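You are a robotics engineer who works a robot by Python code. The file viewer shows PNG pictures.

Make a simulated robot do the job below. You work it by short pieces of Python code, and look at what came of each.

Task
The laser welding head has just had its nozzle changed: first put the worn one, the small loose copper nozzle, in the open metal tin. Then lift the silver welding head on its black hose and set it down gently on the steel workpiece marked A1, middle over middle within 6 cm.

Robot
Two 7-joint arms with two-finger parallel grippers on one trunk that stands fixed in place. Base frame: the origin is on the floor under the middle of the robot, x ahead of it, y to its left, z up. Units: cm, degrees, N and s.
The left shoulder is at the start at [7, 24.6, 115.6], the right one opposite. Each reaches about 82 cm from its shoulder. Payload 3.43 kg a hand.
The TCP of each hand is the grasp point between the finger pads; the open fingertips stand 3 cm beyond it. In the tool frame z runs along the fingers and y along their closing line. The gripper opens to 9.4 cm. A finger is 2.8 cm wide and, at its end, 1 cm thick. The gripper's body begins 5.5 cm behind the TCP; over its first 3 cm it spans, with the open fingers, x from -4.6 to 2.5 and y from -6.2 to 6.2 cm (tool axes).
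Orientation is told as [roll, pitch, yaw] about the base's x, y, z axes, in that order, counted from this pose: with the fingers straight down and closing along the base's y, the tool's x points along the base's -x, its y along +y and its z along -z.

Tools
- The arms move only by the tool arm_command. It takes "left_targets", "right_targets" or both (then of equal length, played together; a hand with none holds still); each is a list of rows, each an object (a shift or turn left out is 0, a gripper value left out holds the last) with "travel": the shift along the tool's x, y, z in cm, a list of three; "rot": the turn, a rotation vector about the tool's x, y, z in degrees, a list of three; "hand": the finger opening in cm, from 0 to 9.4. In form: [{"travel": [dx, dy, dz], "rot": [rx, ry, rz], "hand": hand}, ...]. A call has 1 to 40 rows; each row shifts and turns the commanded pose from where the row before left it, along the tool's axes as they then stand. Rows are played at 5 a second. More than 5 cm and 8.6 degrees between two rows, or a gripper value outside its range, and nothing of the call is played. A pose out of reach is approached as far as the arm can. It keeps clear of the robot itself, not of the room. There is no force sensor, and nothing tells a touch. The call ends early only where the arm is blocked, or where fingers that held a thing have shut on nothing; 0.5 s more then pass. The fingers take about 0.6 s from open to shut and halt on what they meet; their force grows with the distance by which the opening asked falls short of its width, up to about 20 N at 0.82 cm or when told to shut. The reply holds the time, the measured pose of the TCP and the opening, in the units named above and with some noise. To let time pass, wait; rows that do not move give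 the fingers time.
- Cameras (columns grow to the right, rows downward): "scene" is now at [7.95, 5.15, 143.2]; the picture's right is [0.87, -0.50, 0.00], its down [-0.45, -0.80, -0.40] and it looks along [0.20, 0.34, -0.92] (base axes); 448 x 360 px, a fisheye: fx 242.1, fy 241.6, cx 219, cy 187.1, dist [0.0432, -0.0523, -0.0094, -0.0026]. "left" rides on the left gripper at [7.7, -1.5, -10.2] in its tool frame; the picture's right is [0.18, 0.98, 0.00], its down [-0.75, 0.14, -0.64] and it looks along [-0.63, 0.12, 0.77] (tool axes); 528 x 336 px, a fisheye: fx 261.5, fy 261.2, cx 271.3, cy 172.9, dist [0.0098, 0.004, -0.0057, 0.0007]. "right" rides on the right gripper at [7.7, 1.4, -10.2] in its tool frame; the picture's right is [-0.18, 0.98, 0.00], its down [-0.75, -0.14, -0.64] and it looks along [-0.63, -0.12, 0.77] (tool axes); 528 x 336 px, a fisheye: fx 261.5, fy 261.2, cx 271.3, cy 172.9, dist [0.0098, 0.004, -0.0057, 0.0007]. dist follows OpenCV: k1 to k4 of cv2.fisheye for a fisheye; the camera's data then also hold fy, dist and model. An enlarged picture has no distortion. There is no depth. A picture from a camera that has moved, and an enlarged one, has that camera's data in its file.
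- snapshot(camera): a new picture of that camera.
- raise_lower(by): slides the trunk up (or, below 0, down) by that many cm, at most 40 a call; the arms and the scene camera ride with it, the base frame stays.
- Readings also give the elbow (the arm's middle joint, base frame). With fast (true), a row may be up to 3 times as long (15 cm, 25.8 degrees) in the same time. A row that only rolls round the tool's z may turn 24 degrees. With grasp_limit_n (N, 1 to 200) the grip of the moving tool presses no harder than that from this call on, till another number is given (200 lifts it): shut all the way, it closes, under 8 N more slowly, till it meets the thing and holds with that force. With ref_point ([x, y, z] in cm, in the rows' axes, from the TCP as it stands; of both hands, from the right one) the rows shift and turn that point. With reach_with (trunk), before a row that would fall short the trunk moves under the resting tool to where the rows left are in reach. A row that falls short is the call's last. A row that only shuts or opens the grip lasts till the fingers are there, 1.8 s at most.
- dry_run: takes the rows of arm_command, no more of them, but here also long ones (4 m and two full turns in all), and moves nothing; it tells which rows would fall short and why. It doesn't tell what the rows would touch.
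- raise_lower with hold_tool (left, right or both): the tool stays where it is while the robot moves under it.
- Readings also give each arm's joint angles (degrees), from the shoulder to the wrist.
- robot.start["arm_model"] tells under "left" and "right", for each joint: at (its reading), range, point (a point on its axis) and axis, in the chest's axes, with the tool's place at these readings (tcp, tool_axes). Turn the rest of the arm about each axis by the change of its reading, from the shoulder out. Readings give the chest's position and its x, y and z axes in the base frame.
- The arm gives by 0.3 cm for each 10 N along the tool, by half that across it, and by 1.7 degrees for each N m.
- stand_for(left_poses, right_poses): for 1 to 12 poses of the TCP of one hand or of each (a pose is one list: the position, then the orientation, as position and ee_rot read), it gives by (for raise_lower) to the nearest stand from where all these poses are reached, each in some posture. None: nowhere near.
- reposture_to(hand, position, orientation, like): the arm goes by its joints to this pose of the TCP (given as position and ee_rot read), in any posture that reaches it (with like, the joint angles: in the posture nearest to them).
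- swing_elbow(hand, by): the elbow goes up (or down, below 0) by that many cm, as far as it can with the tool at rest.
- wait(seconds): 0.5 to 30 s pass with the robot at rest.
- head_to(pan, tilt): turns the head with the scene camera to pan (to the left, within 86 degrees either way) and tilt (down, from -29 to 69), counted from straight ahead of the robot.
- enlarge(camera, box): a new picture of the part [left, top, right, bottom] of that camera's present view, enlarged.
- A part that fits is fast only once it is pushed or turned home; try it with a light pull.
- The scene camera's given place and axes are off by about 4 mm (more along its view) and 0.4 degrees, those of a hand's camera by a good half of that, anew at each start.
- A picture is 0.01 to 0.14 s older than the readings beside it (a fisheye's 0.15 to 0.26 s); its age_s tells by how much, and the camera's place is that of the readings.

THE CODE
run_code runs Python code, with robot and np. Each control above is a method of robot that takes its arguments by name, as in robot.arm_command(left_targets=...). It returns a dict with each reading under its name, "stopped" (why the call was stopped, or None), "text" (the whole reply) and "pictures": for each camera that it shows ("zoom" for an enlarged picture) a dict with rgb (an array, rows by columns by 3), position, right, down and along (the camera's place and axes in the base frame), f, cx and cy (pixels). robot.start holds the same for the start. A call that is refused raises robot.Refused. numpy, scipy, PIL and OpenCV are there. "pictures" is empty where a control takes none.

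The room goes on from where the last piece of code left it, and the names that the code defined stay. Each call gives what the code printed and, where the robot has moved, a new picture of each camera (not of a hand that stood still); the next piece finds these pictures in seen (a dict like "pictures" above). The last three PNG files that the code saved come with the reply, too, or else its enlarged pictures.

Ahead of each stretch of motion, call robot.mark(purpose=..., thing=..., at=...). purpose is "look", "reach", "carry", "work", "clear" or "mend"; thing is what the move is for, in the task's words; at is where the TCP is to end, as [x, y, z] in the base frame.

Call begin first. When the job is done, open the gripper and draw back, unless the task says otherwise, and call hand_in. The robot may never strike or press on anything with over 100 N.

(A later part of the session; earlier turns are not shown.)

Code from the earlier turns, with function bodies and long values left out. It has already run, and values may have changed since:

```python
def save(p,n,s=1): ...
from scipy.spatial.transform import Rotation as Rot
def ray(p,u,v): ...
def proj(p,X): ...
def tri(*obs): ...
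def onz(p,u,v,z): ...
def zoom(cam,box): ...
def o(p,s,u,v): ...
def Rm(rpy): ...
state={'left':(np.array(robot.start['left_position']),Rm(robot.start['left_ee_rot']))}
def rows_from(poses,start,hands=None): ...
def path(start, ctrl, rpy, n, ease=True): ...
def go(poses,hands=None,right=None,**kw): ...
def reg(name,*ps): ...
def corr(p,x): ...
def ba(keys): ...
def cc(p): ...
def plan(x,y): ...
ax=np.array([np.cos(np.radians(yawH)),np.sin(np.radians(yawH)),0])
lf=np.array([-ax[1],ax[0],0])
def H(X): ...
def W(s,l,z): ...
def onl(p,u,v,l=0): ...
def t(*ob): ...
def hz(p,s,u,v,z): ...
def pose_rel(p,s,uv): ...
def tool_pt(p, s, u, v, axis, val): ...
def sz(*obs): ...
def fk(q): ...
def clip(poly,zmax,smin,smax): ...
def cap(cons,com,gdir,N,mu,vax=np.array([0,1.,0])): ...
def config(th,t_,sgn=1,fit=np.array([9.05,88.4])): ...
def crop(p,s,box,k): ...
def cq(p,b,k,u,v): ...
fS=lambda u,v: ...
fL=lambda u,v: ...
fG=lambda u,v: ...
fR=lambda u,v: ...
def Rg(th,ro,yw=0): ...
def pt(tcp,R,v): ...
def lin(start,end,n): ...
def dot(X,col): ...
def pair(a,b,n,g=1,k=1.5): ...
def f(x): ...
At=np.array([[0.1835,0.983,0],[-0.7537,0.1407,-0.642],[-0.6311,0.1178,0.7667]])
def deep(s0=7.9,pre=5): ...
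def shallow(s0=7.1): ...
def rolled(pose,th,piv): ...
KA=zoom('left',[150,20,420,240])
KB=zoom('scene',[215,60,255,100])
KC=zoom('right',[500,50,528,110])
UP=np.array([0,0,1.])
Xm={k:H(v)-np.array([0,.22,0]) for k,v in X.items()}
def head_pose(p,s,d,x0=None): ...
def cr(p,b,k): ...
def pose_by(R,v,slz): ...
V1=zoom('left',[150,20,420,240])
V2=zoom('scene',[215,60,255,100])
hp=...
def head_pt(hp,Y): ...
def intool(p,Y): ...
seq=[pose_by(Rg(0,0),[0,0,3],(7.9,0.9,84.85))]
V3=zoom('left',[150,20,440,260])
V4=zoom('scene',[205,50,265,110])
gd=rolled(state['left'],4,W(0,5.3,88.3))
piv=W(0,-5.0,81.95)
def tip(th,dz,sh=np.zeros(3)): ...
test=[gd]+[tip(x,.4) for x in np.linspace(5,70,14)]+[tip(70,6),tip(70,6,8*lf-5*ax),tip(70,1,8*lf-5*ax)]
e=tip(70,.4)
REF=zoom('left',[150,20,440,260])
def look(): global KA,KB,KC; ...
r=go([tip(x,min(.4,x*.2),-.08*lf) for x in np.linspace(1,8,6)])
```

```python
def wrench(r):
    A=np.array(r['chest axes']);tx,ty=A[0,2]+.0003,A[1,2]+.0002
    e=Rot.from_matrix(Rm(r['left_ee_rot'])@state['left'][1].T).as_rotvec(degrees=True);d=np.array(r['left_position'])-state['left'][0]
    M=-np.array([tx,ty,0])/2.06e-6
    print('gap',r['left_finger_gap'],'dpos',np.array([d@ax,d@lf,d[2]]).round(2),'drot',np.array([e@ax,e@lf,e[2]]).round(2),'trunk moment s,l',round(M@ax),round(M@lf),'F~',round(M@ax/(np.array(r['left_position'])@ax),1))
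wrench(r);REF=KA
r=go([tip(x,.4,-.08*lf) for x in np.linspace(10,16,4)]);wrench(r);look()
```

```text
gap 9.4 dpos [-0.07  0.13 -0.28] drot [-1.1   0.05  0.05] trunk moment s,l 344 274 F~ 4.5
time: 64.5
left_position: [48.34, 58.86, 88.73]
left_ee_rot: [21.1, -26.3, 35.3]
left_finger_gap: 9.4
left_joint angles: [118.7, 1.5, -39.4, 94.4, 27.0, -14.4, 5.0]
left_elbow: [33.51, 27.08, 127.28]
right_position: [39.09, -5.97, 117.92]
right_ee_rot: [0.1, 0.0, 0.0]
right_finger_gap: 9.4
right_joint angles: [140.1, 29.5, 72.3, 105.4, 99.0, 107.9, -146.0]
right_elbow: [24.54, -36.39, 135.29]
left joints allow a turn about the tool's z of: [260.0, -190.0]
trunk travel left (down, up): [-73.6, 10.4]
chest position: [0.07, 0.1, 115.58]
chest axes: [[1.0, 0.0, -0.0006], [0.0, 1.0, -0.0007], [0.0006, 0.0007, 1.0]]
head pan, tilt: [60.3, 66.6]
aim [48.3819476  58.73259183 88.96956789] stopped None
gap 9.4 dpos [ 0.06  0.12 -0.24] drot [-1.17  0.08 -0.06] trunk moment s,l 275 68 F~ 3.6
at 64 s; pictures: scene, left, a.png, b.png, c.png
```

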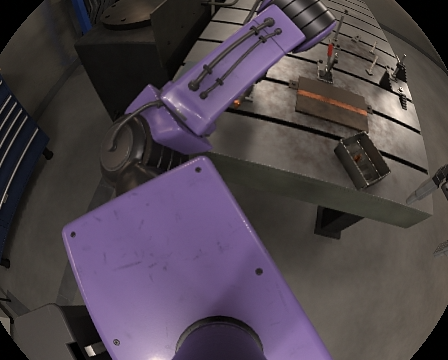

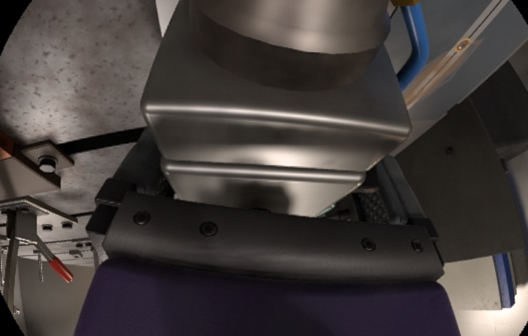

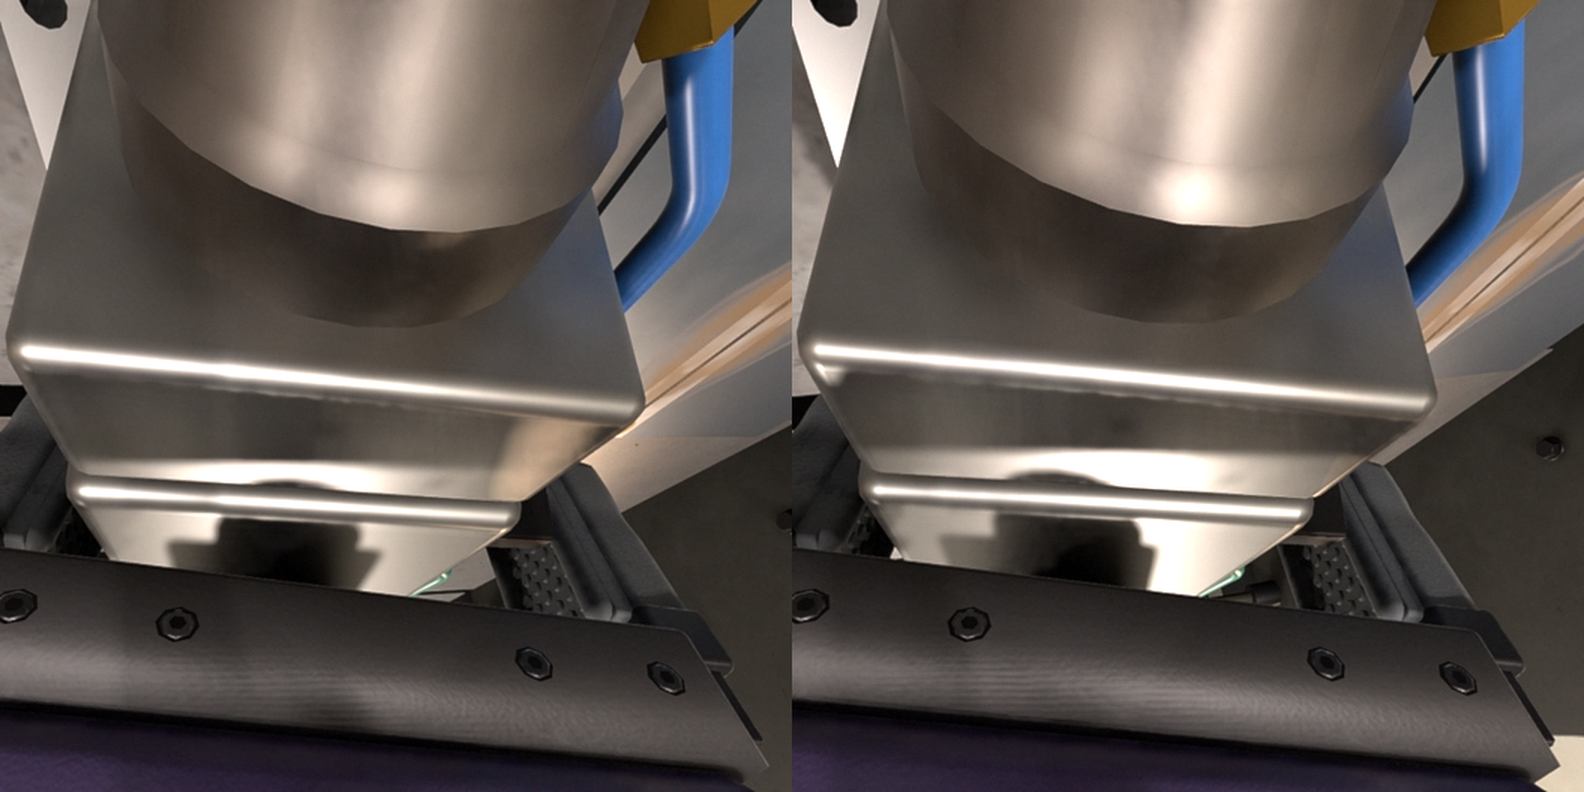

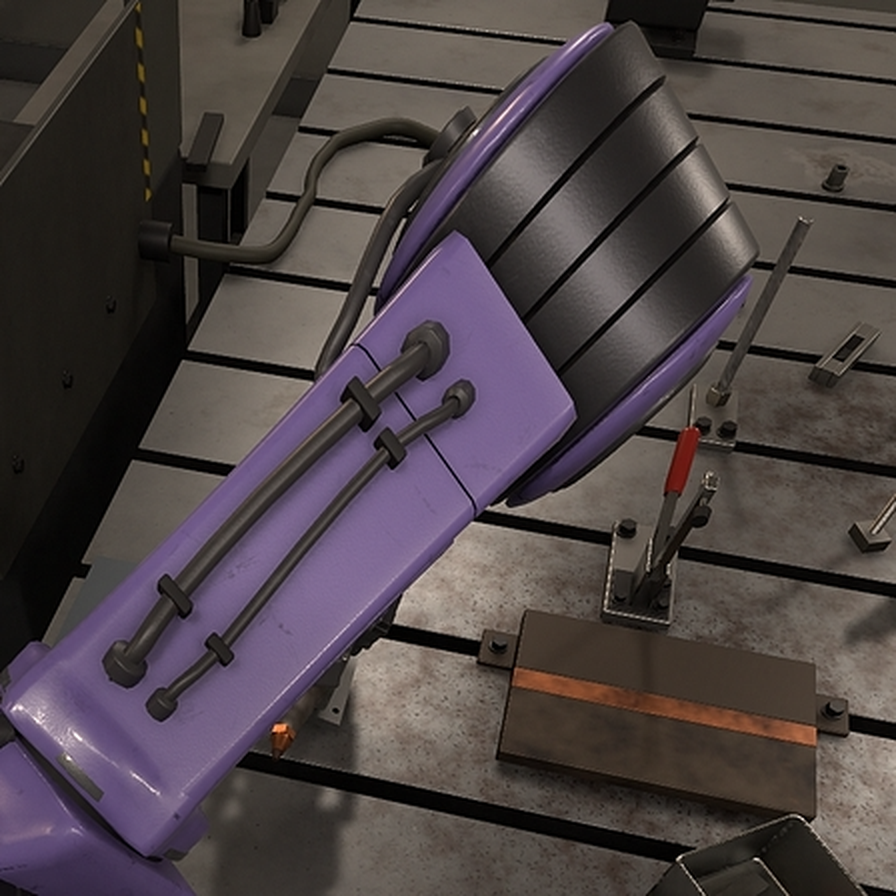

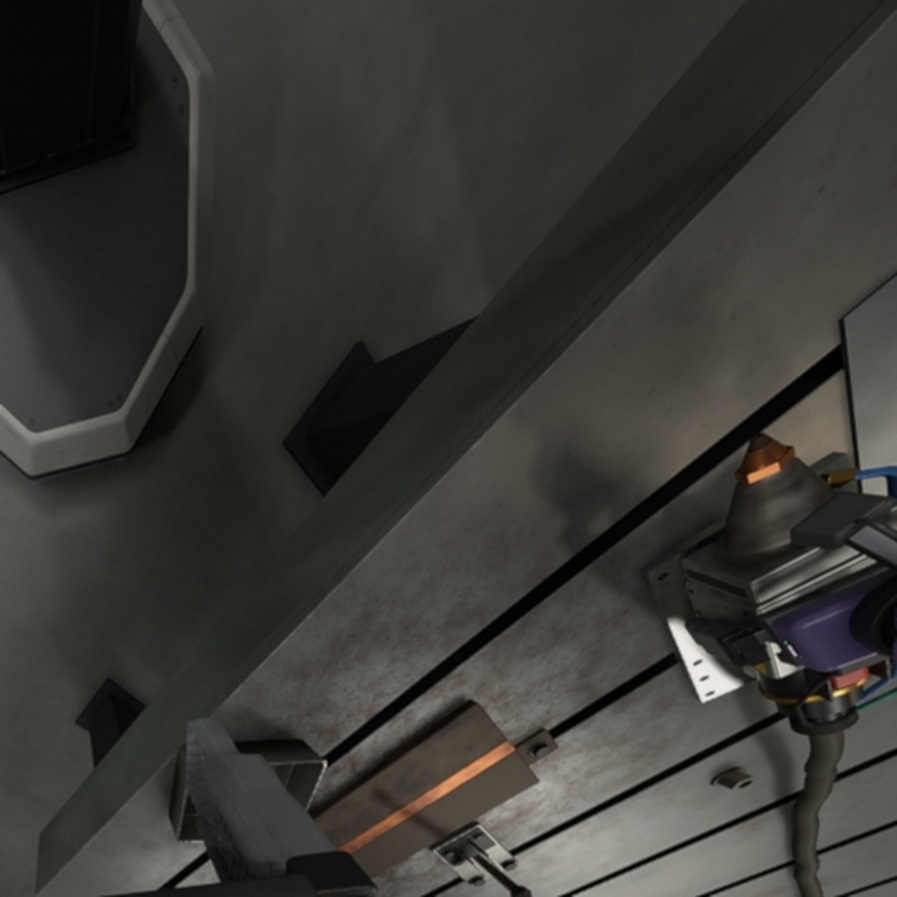

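```python
r=go([tip(x,.42,-.08*lf) for x in np.linspace(19,34,6)]);wrench(r);look()
```

```text
time: 66.2
left_position: [49.58, 57.63, 89.68]
left_ee_rot: [39.5, -22.2, 27.2]
left_finger_gap: 9.4
left_joint angles: [104.6, -13.9, -51.3, 88.7, 27.0, -28.5, 20.4]
left_elbow: [35.16, 19.74, 121.28]
right_position: [39.24, -6.03, 117.89]
right_ee_rot: [0.1, 0.1, 0.0]
right_finger_gap: 9.4
right_joint angles: [140.1, 29.5, 72.4, 105.4, 99.0, 107.9, -146.0]
right_elbow: [24.54, -36.39, 135.29]
left joints allow a turn about the tool's z of: [260.0, -170.0]
trunk travel left (down, up): [-73.6, 10.4]
chest position: [0.16, -0.02, 115.67]
chest axes: [[1.0, -0.0003, -0.0014], [0.0003, 1.0, -0.0005], [0.0014, 0.0005, 1.0]]
head pan, tilt: [60.3, 66.6]
aim [49.28575455 57.83150994 89.99868374] stopped None
gap 9.4 dpos [ 0.07 -0.35 -0.32] drot [-1.92  0.11 -0.51] trunk moment s,l 480 -275 F~ 6.3
at 66 s; pictures: scene, left, a.png, b.png, c.png
```

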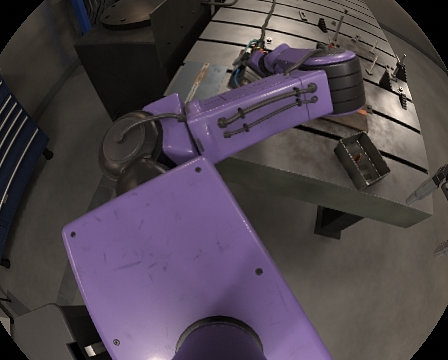

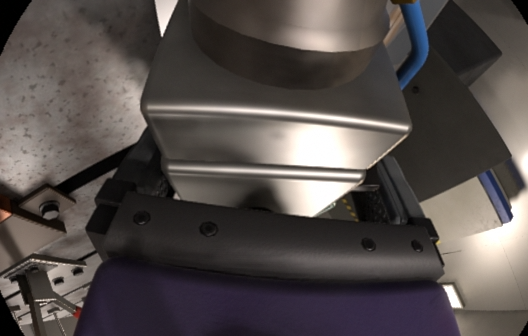

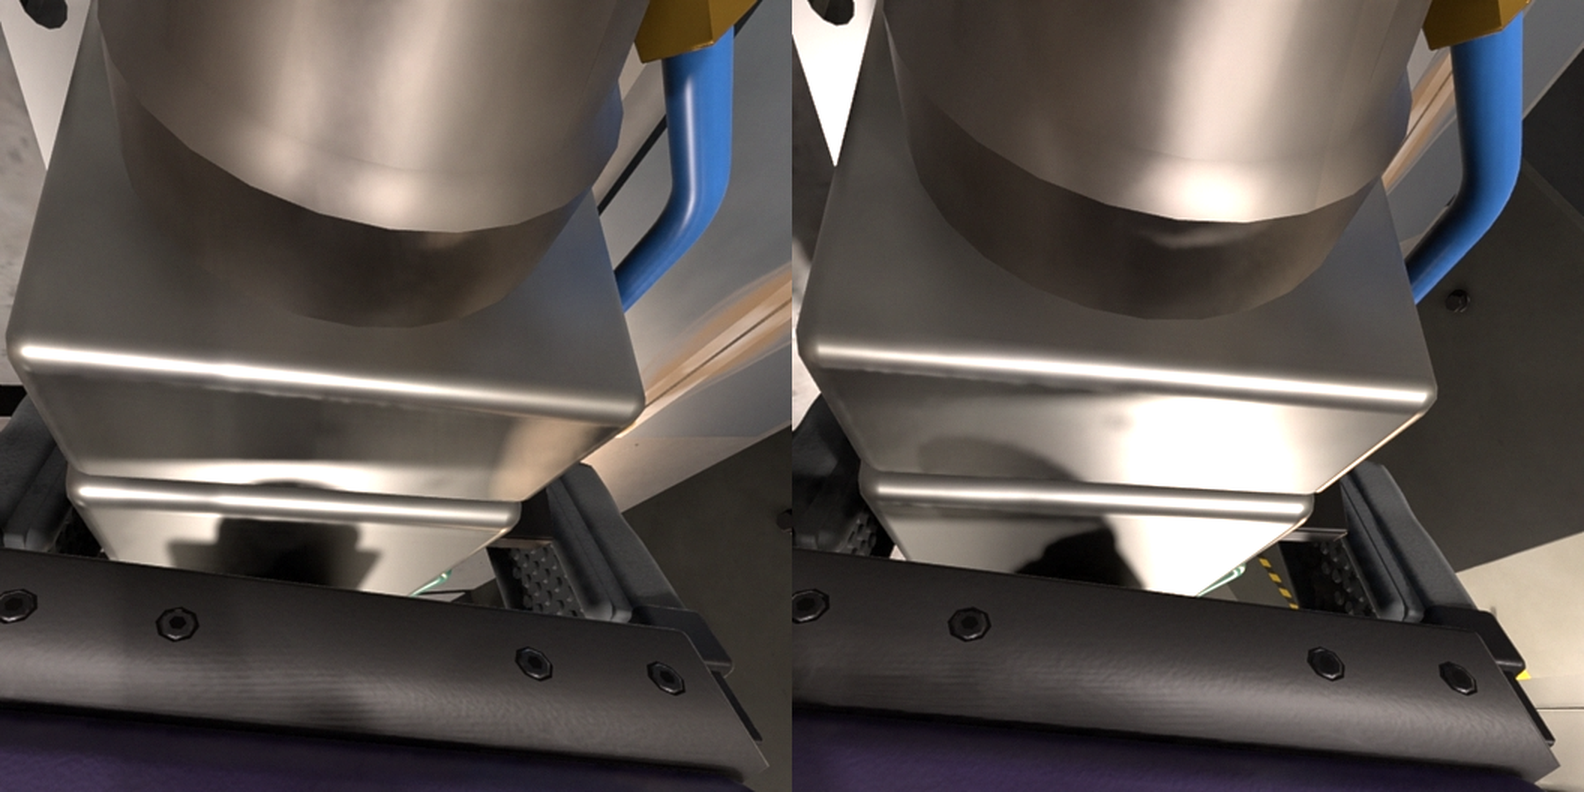

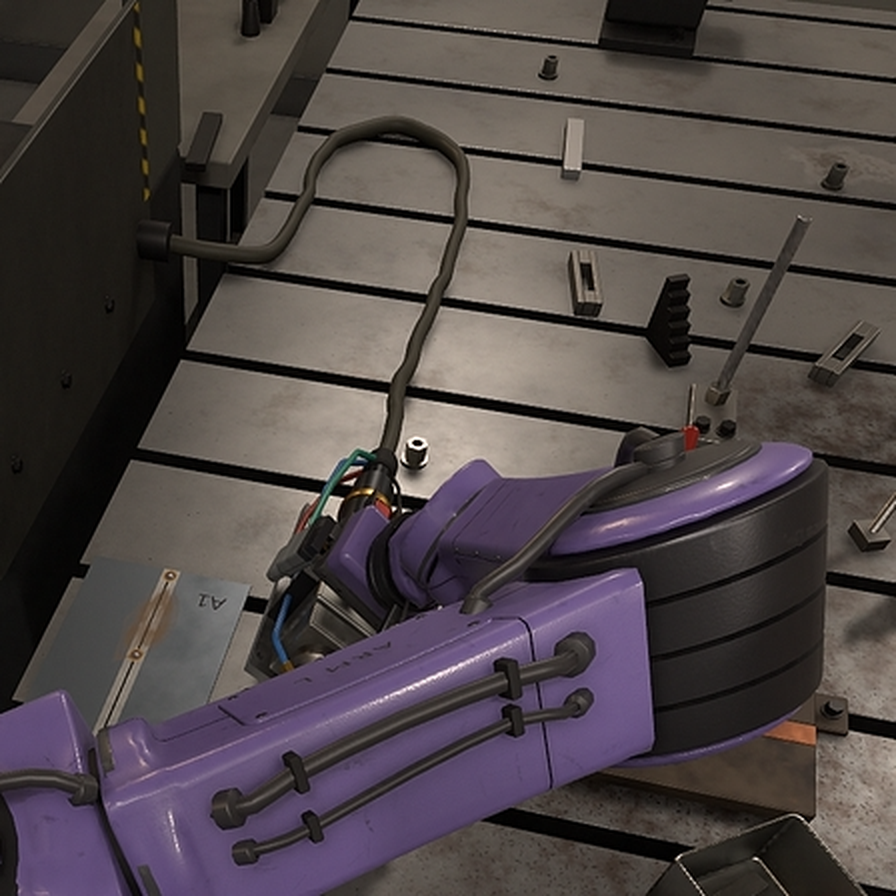

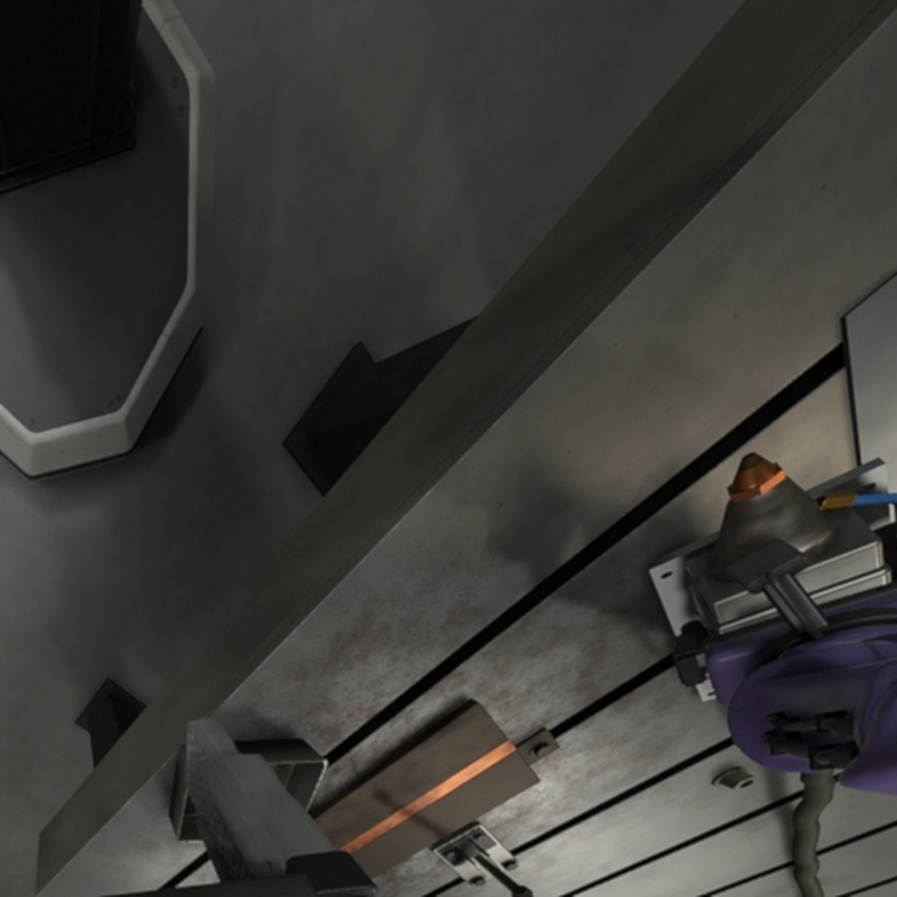

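```python
r=go([tip(x,d,-.08*lf) for x,d in zip(np.linspace(38,58,6),np.linspace(.55,.75,6))]);wrench(r);look()
```

```text
time: 67.7
left_position: [49.96, 57.33, 89.95]
left_ee_rot: [63.4, -13.1, 19.8]
left_finger_gap: 9.39
left_joint angles: [87.0, -21.0, -65.2, 78.2, 20.3, -48.0, 37.9]
left_elbow: [34.85, 16.79, 112.79]
right_position: [39.27, -5.81, 117.82]
right_ee_rot: [0.1, 0.1, 0.0]
right_finger_gap: 9.4
right_joint angles: [140.1, 29.5, 72.3, 105.4, 99.0, 107.9, -146.0]
right_elbow: [24.54, -36.39, 135.29]
left joints allow a turn about the tool's z of: [260.0, -60.0]
trunk travel left (down, up): [-73.6, 10.4]
chest position: [0.25, 0.17, 115.57]
chest axes: [[1.0, 0.0001, -0.0021], [-0.0001, 1.0, -0.0014], [0.0021, 0.0014, 1.0]]
head pan, tilt: [60.3, 66.6]
aim [49.66010696 57.45828622 90.50592977] stopped None
gap 9.39 dpos [ 0.12 -0.3  -0.56] drot [-1.44  0.27 -0.46] trunk moment s,l 1029 -208 F~ 13.6
at 68 s; pictures: scene, left, a.png, b.png, c.png
```

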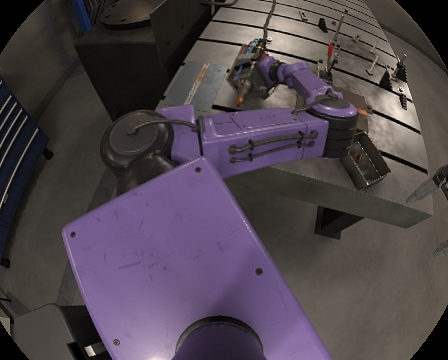

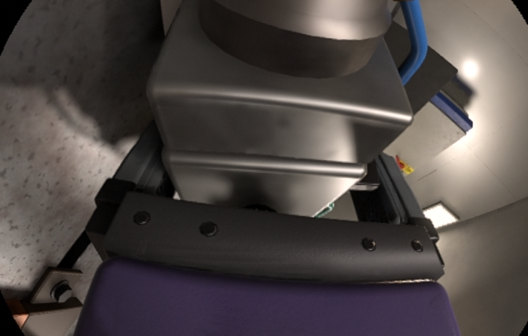

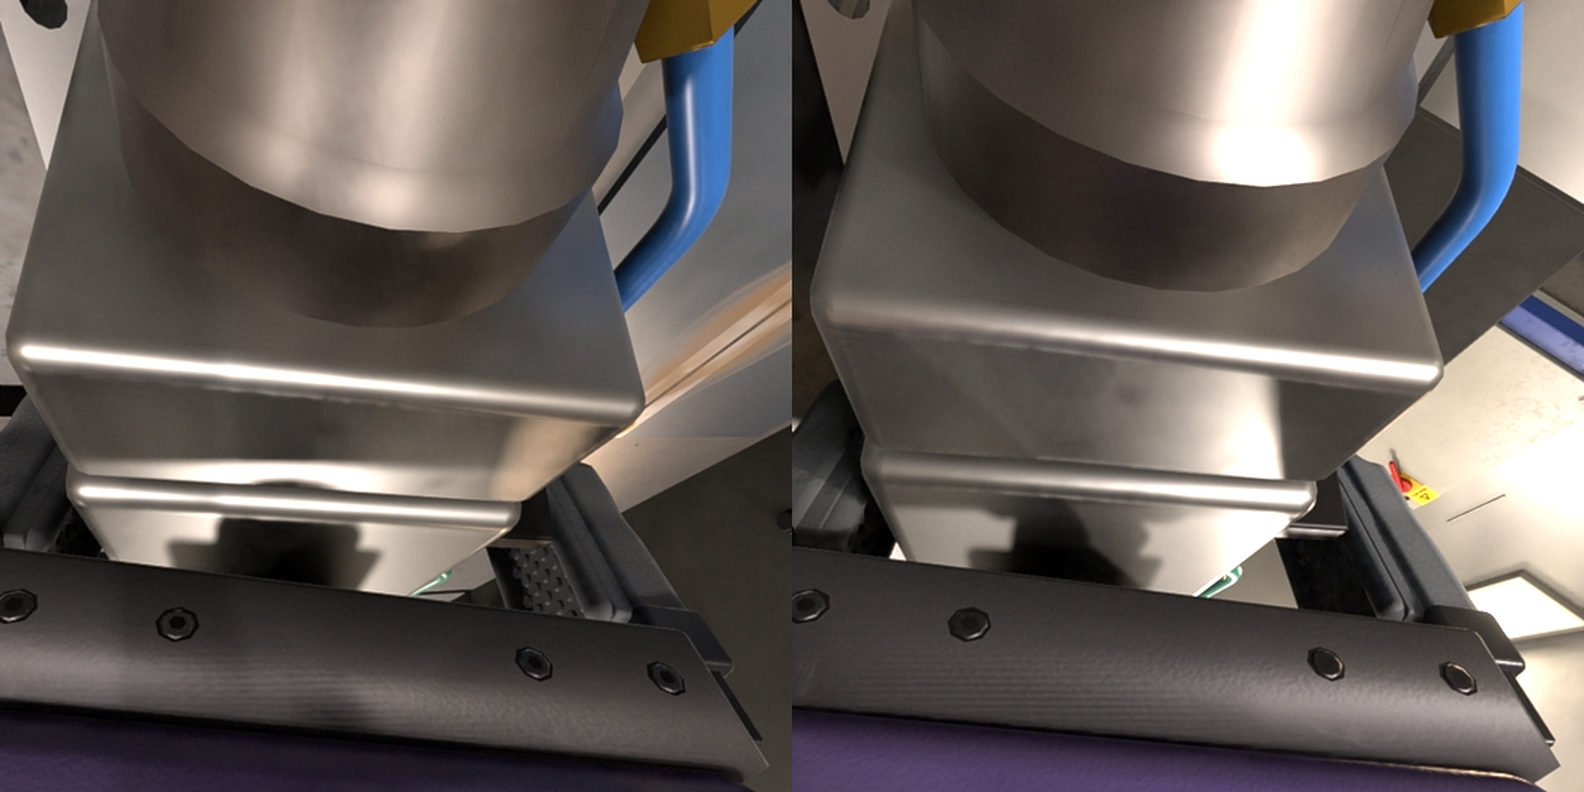

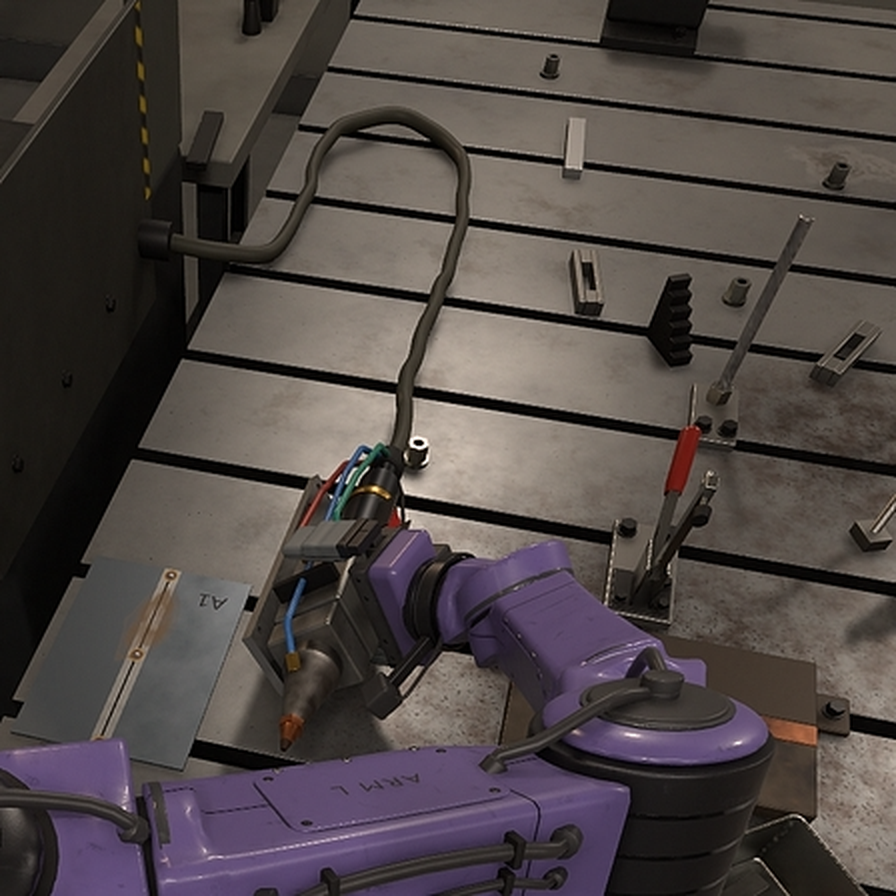

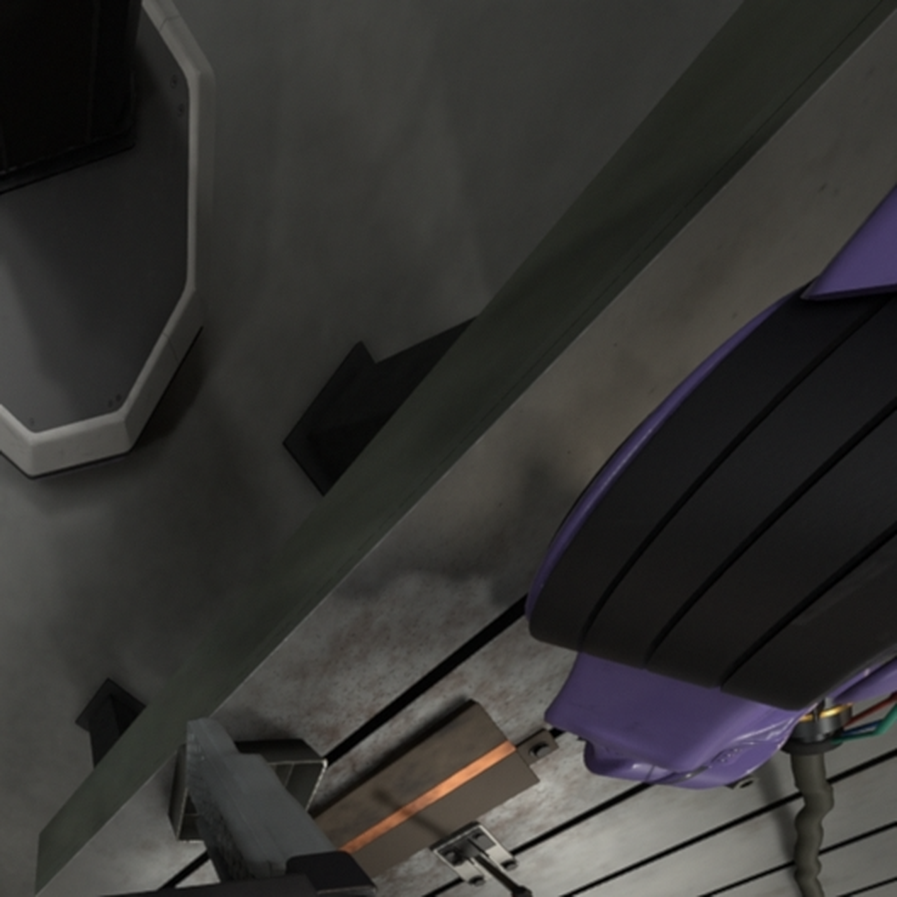

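```python
def rel(p,s,d,x0):
    hp=head_pose(p,s,d,np.array(x0,float))
    out={k:intool(p,head_pt(hp,Y)) for k,Y in dict(brr=Xm['brr'],b0=[4.5,5.2,86.3],com=[8.7,0,85.5],rear=[28,0,86.3]).items()}
    print(hp,out,'edge',H(head_pt(hp,[-1.5,-5,81.95])),H(head_pt(hp,[21,-5,81.95])));return hp
rel(REF,1.5,dict(fbRf=(26,351),fbLf=(628,410),bR=(84,492),bL=(510,516),bro=(551,540)),[0,0,0,7,0,0])
rel(KA,1.5,dict(fbRf=(832-792,304),fbLf=(1432-792,373),bR=(882-792,468),bL=(1305-792,496),bro=(1346-792,527)),[0,3,0,55,0,0])
def ysh(pose,yw): return (pose[0],Rot.from_rotvec(UP*np.radians(yw)).as_matrix()@pose[1])
test=[tip(64,.9),tip(72,1.1),tip(76,2),tip(78,5,2*lf-ax),tip(78,7,5*lf-3*ax),tip(76,5,9*lf-5.5*ax),tip(72,1.4,10*lf-6*ax)]
e=test[-1];pv2=W(0,10.3,82.2);test+=[rolled(e,-x,pv2) for x in range(8,73,8)]
print(robot.dry_run(left_targets=rows_from(test,state['left']))['text'])
for q in test[:3]: print(H(q[0]),H(q[0]-19*q[1][:,2]),[pt(*q,v) for v in ([2.5,-6.2,-5.5],[-4.6,-6.2,-5.5])])
save(zoom('scene',[220,25,310,115]),'a.png',2.2)
```

```text
(array([ 0.58,  0.12, -0.04,  6.66, -0.48, -0.15]), np.float64(2.1)) {'brr': array([ 0.59,  4.45, -2.1 ]), 'b0': array([1.98, 4.24, 0.5 ]), 'com': array([-1.56, -1.01,  2.8 ]), 'rear': array([-19.05,  -0.97,  10.98])} edge [-0.92 -4.85 81.83] [21.58 -4.92 82.02]
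(array([ 0.52,  3.37,  0.07, 55.94, -1.61, -2.67]), np.float64(1.1)) {'brr': array([ 0.78,  4.46, -1.93]), 'b0': array([2.08, 4.24, 0.71]), 'com': array([-1.47, -1.07,  2.83]), 'rear': array([-19.23,  -1.3 ,  10.44])} edge [-0.97 -1.13 81.99] [21.5  -2.31 82.06]
every row is in reach
[ 6.52 -2.62 90.49] [ -2.4  -18.18  96.77] [array([ 1.73, -8.36, 86.12]), array([  8.  , -11.45,  87.36])]
[ 6.52 -2.79 90.33] [ -2.4  -19.07  94.39] [array([ 1.73, -7.86, 85.2 ]), array([  8.  , -11.1 ,  86.01])]
[ 6.52 -2.87 91.  ] [ -2.4  -19.39  93.91] [array([ 1.73, -7.57, 85.53]), array([  8.  , -10.86,  86.11])]
at 68 s; pictures: scene, a.png
```

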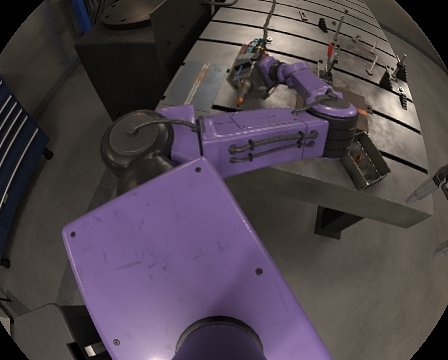

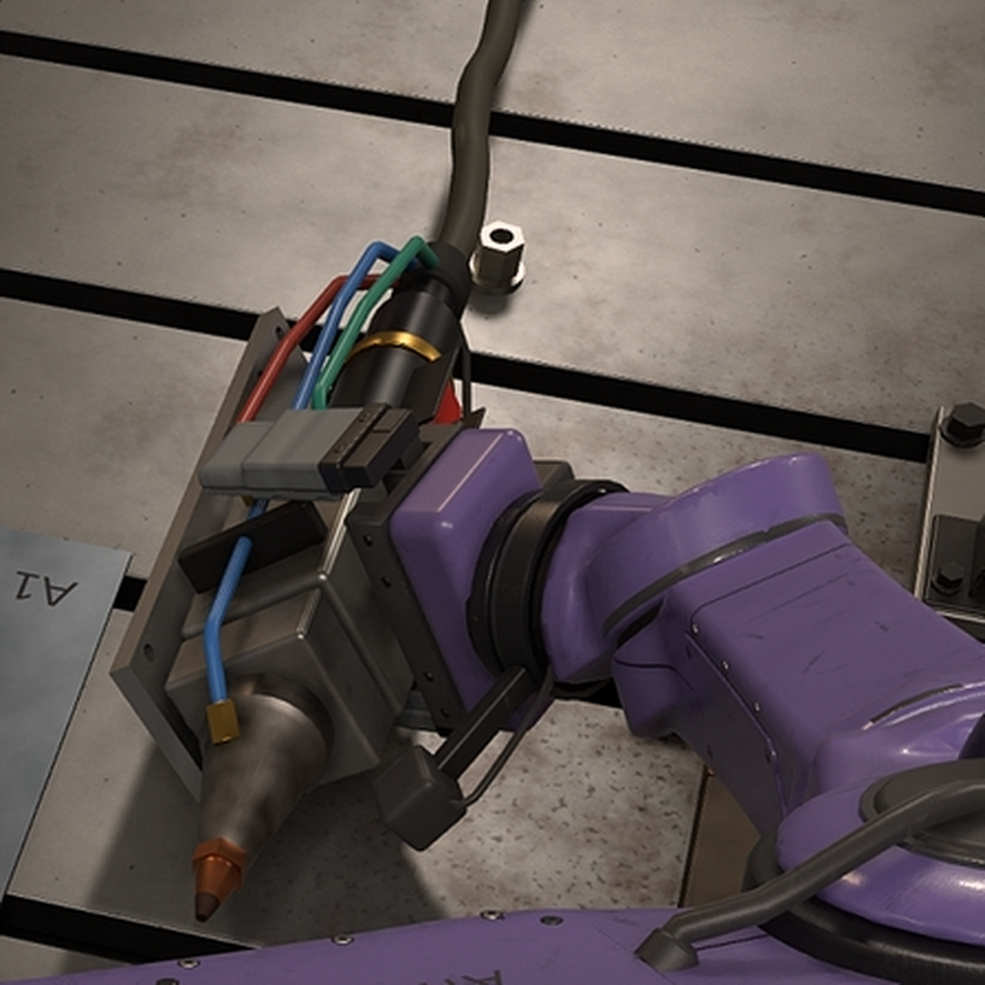

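```python
cur=state['left'];pv=W(0,-1.4,82.7)
def mv(p,dz=0,dl=0,ds=0): return (p[0]+dz*UP+dl*lf+ds*ax,p[1])
seq=[mv(rolled(cur,x,pv),dz,dl) for x,dz,dl in [(4,0,-.08),(8,.02,-.12),(12,.08,-.12),(15,.25,-.08),(17.5,.5,.1),(19,.8,.25),(20,1.1,.4)]]
r=go(seq);wrench(r);look();save(zoom('scene',[220,25,310,115]),'c.png',2.2)
```

```text
time: 69.7
left_position: [51.34, 55.98, 89.92]
left_ee_rot: [80.6, -2.9, 17.9]
left_finger_gap: 9.4
left_joint angles: [75.7, -19.5, -72.9, 64.2, 17.6, -69.1, 46.4]
left_elbow: [34.04, 17.67, 107.66]
right_position: [39.24, -5.73, 117.92]
right_ee_rot: [0.0, 0.2, 0.0]
right_finger_gap: 9.4
right_joint angles: [140.1, 29.5, 72.3, 105.4, 99.0, 107.9, -145.9]
right_elbow: [24.54, -36.39, 135.29]
left joints allow a turn about the tool's z of: [260.0, -140.0]
trunk travel left (down, up): [-73.6, 10.4]
chest position: [0.3, 0.42, 115.67]
chest axes: [[1.0, 0.0002, -0.0028], [-0.0002, 1.0, -0.0031], [0.0028, 0.0031, 1.0]]
head pan, tilt: [60.3, 66.6]
aim [51.21750353 55.90558532 90.73471577] stopped None
gap 9.4 dpos [ 0.14 -0.03 -0.81] drot [-1.67  1.82  0.45] trunk moment s,l 1854 135 F~ 24.4
at 70 s; pictures: scene, left, a.png, b.png, c.png
```

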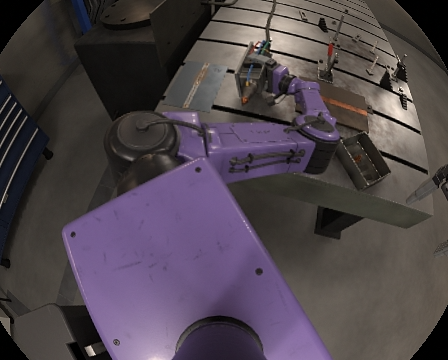

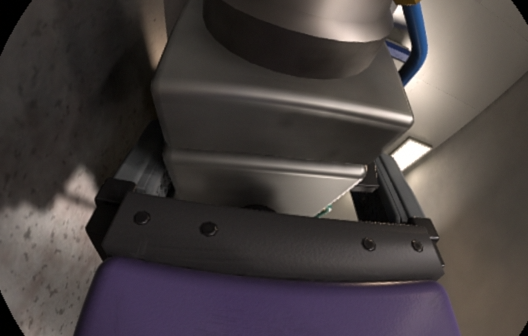

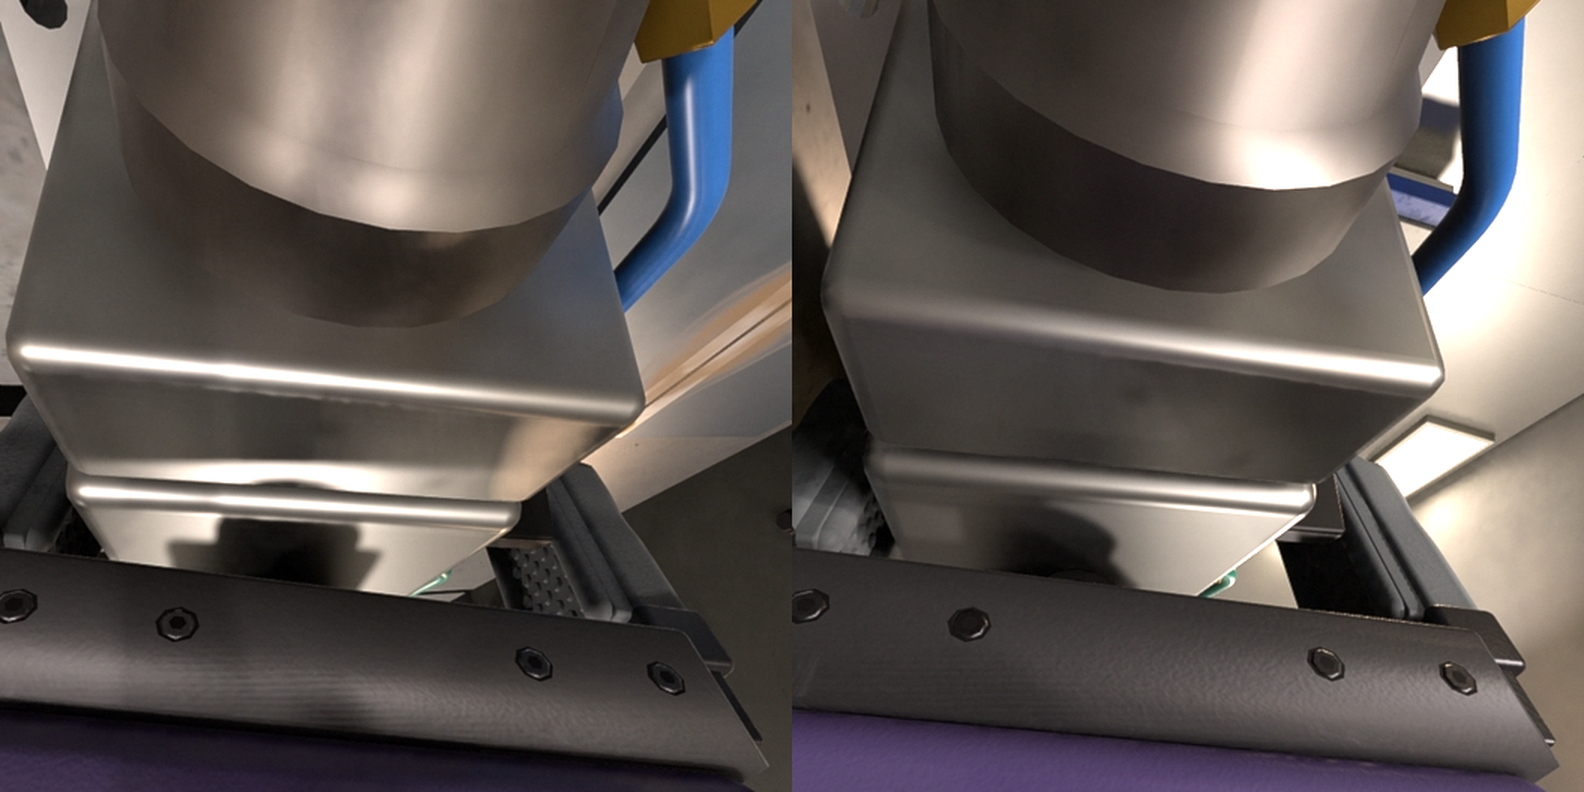

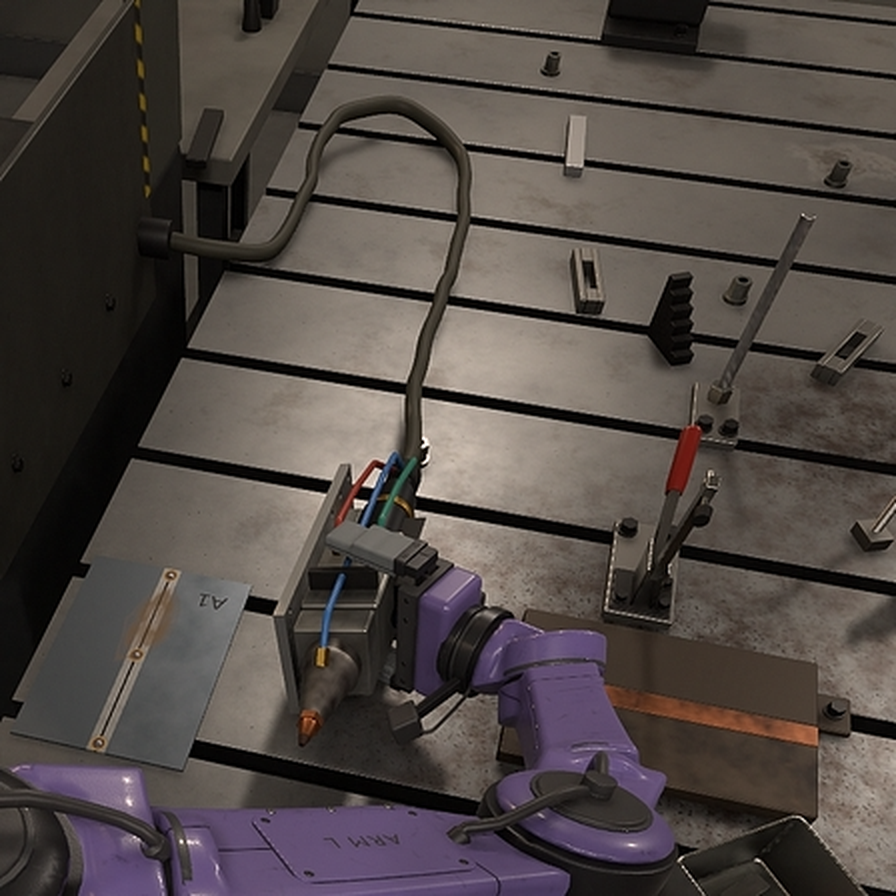

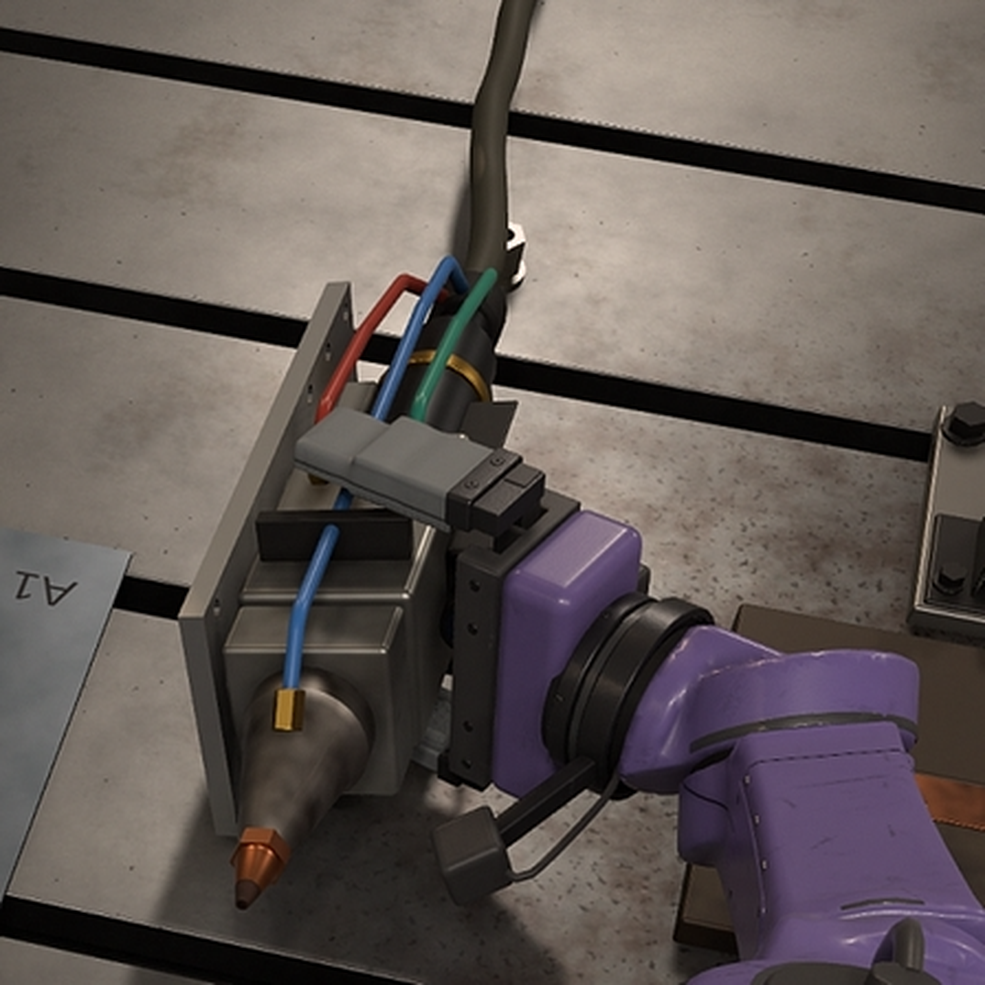

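```python
def turn(p,rs=0,rl=0,rz=0): return (p[0],Rot.from_rotvec(np.radians(rs*ax+rl*lf+rz*UP)).as_matrix()@p[1])
cur=state['left']
e=turn(mv(cur,2.2,1.2,-.3),2,-2.8,1)
r=go(lin(cur,e,5));wrench(r);look();save(zoom('scene',[220,25,310,115]),'c.png',2.2)
```

```text
time: 71.4
left_position: [50.34, 56.79, 92.32]
left_ee_rot: [84.4, -4.2, 18.5]
left_finger_gap: 9.41
left_joint angles: [75.9, -21.1, -74.8, 68.2, 15.7, -68.7, 47.7]
left_elbow: [33.95, 16.79, 107.96]
right_position: [39.41, -5.53, 117.84]
right_ee_rot: [-0.1, 0.2, 0.0]
right_finger_gap: 9.4
right_joint angles: [140.1, 29.5, 72.3, 105.4, 99.0, 107.9, -145.9]
right_elbow: [24.54, -36.39, 135.29]
left joints allow a turn about the tool's z of: [270.0, -80.0]
trunk travel left (down, up): [-73.6, 10.4]
chest position: [0.34, 0.48, 115.64]
chest axes: [[1.0, 0.0, -0.0035], [0.0, 1.0, -0.0039], [0.0035, 0.0039, 1.0]]
head pan, tilt: [60.3, 66.6]
aim [50.15588373 56.5403793  92.93471577] stopped None
gap 9.41 dpos [ 0.31  0.05 -0.61] drot [-0.92  1.71  0.29] trunk moment s,l 2369 168 F~ 31.3
at 71 s; pictures: scene, left, a.png, b.png, c.png
```

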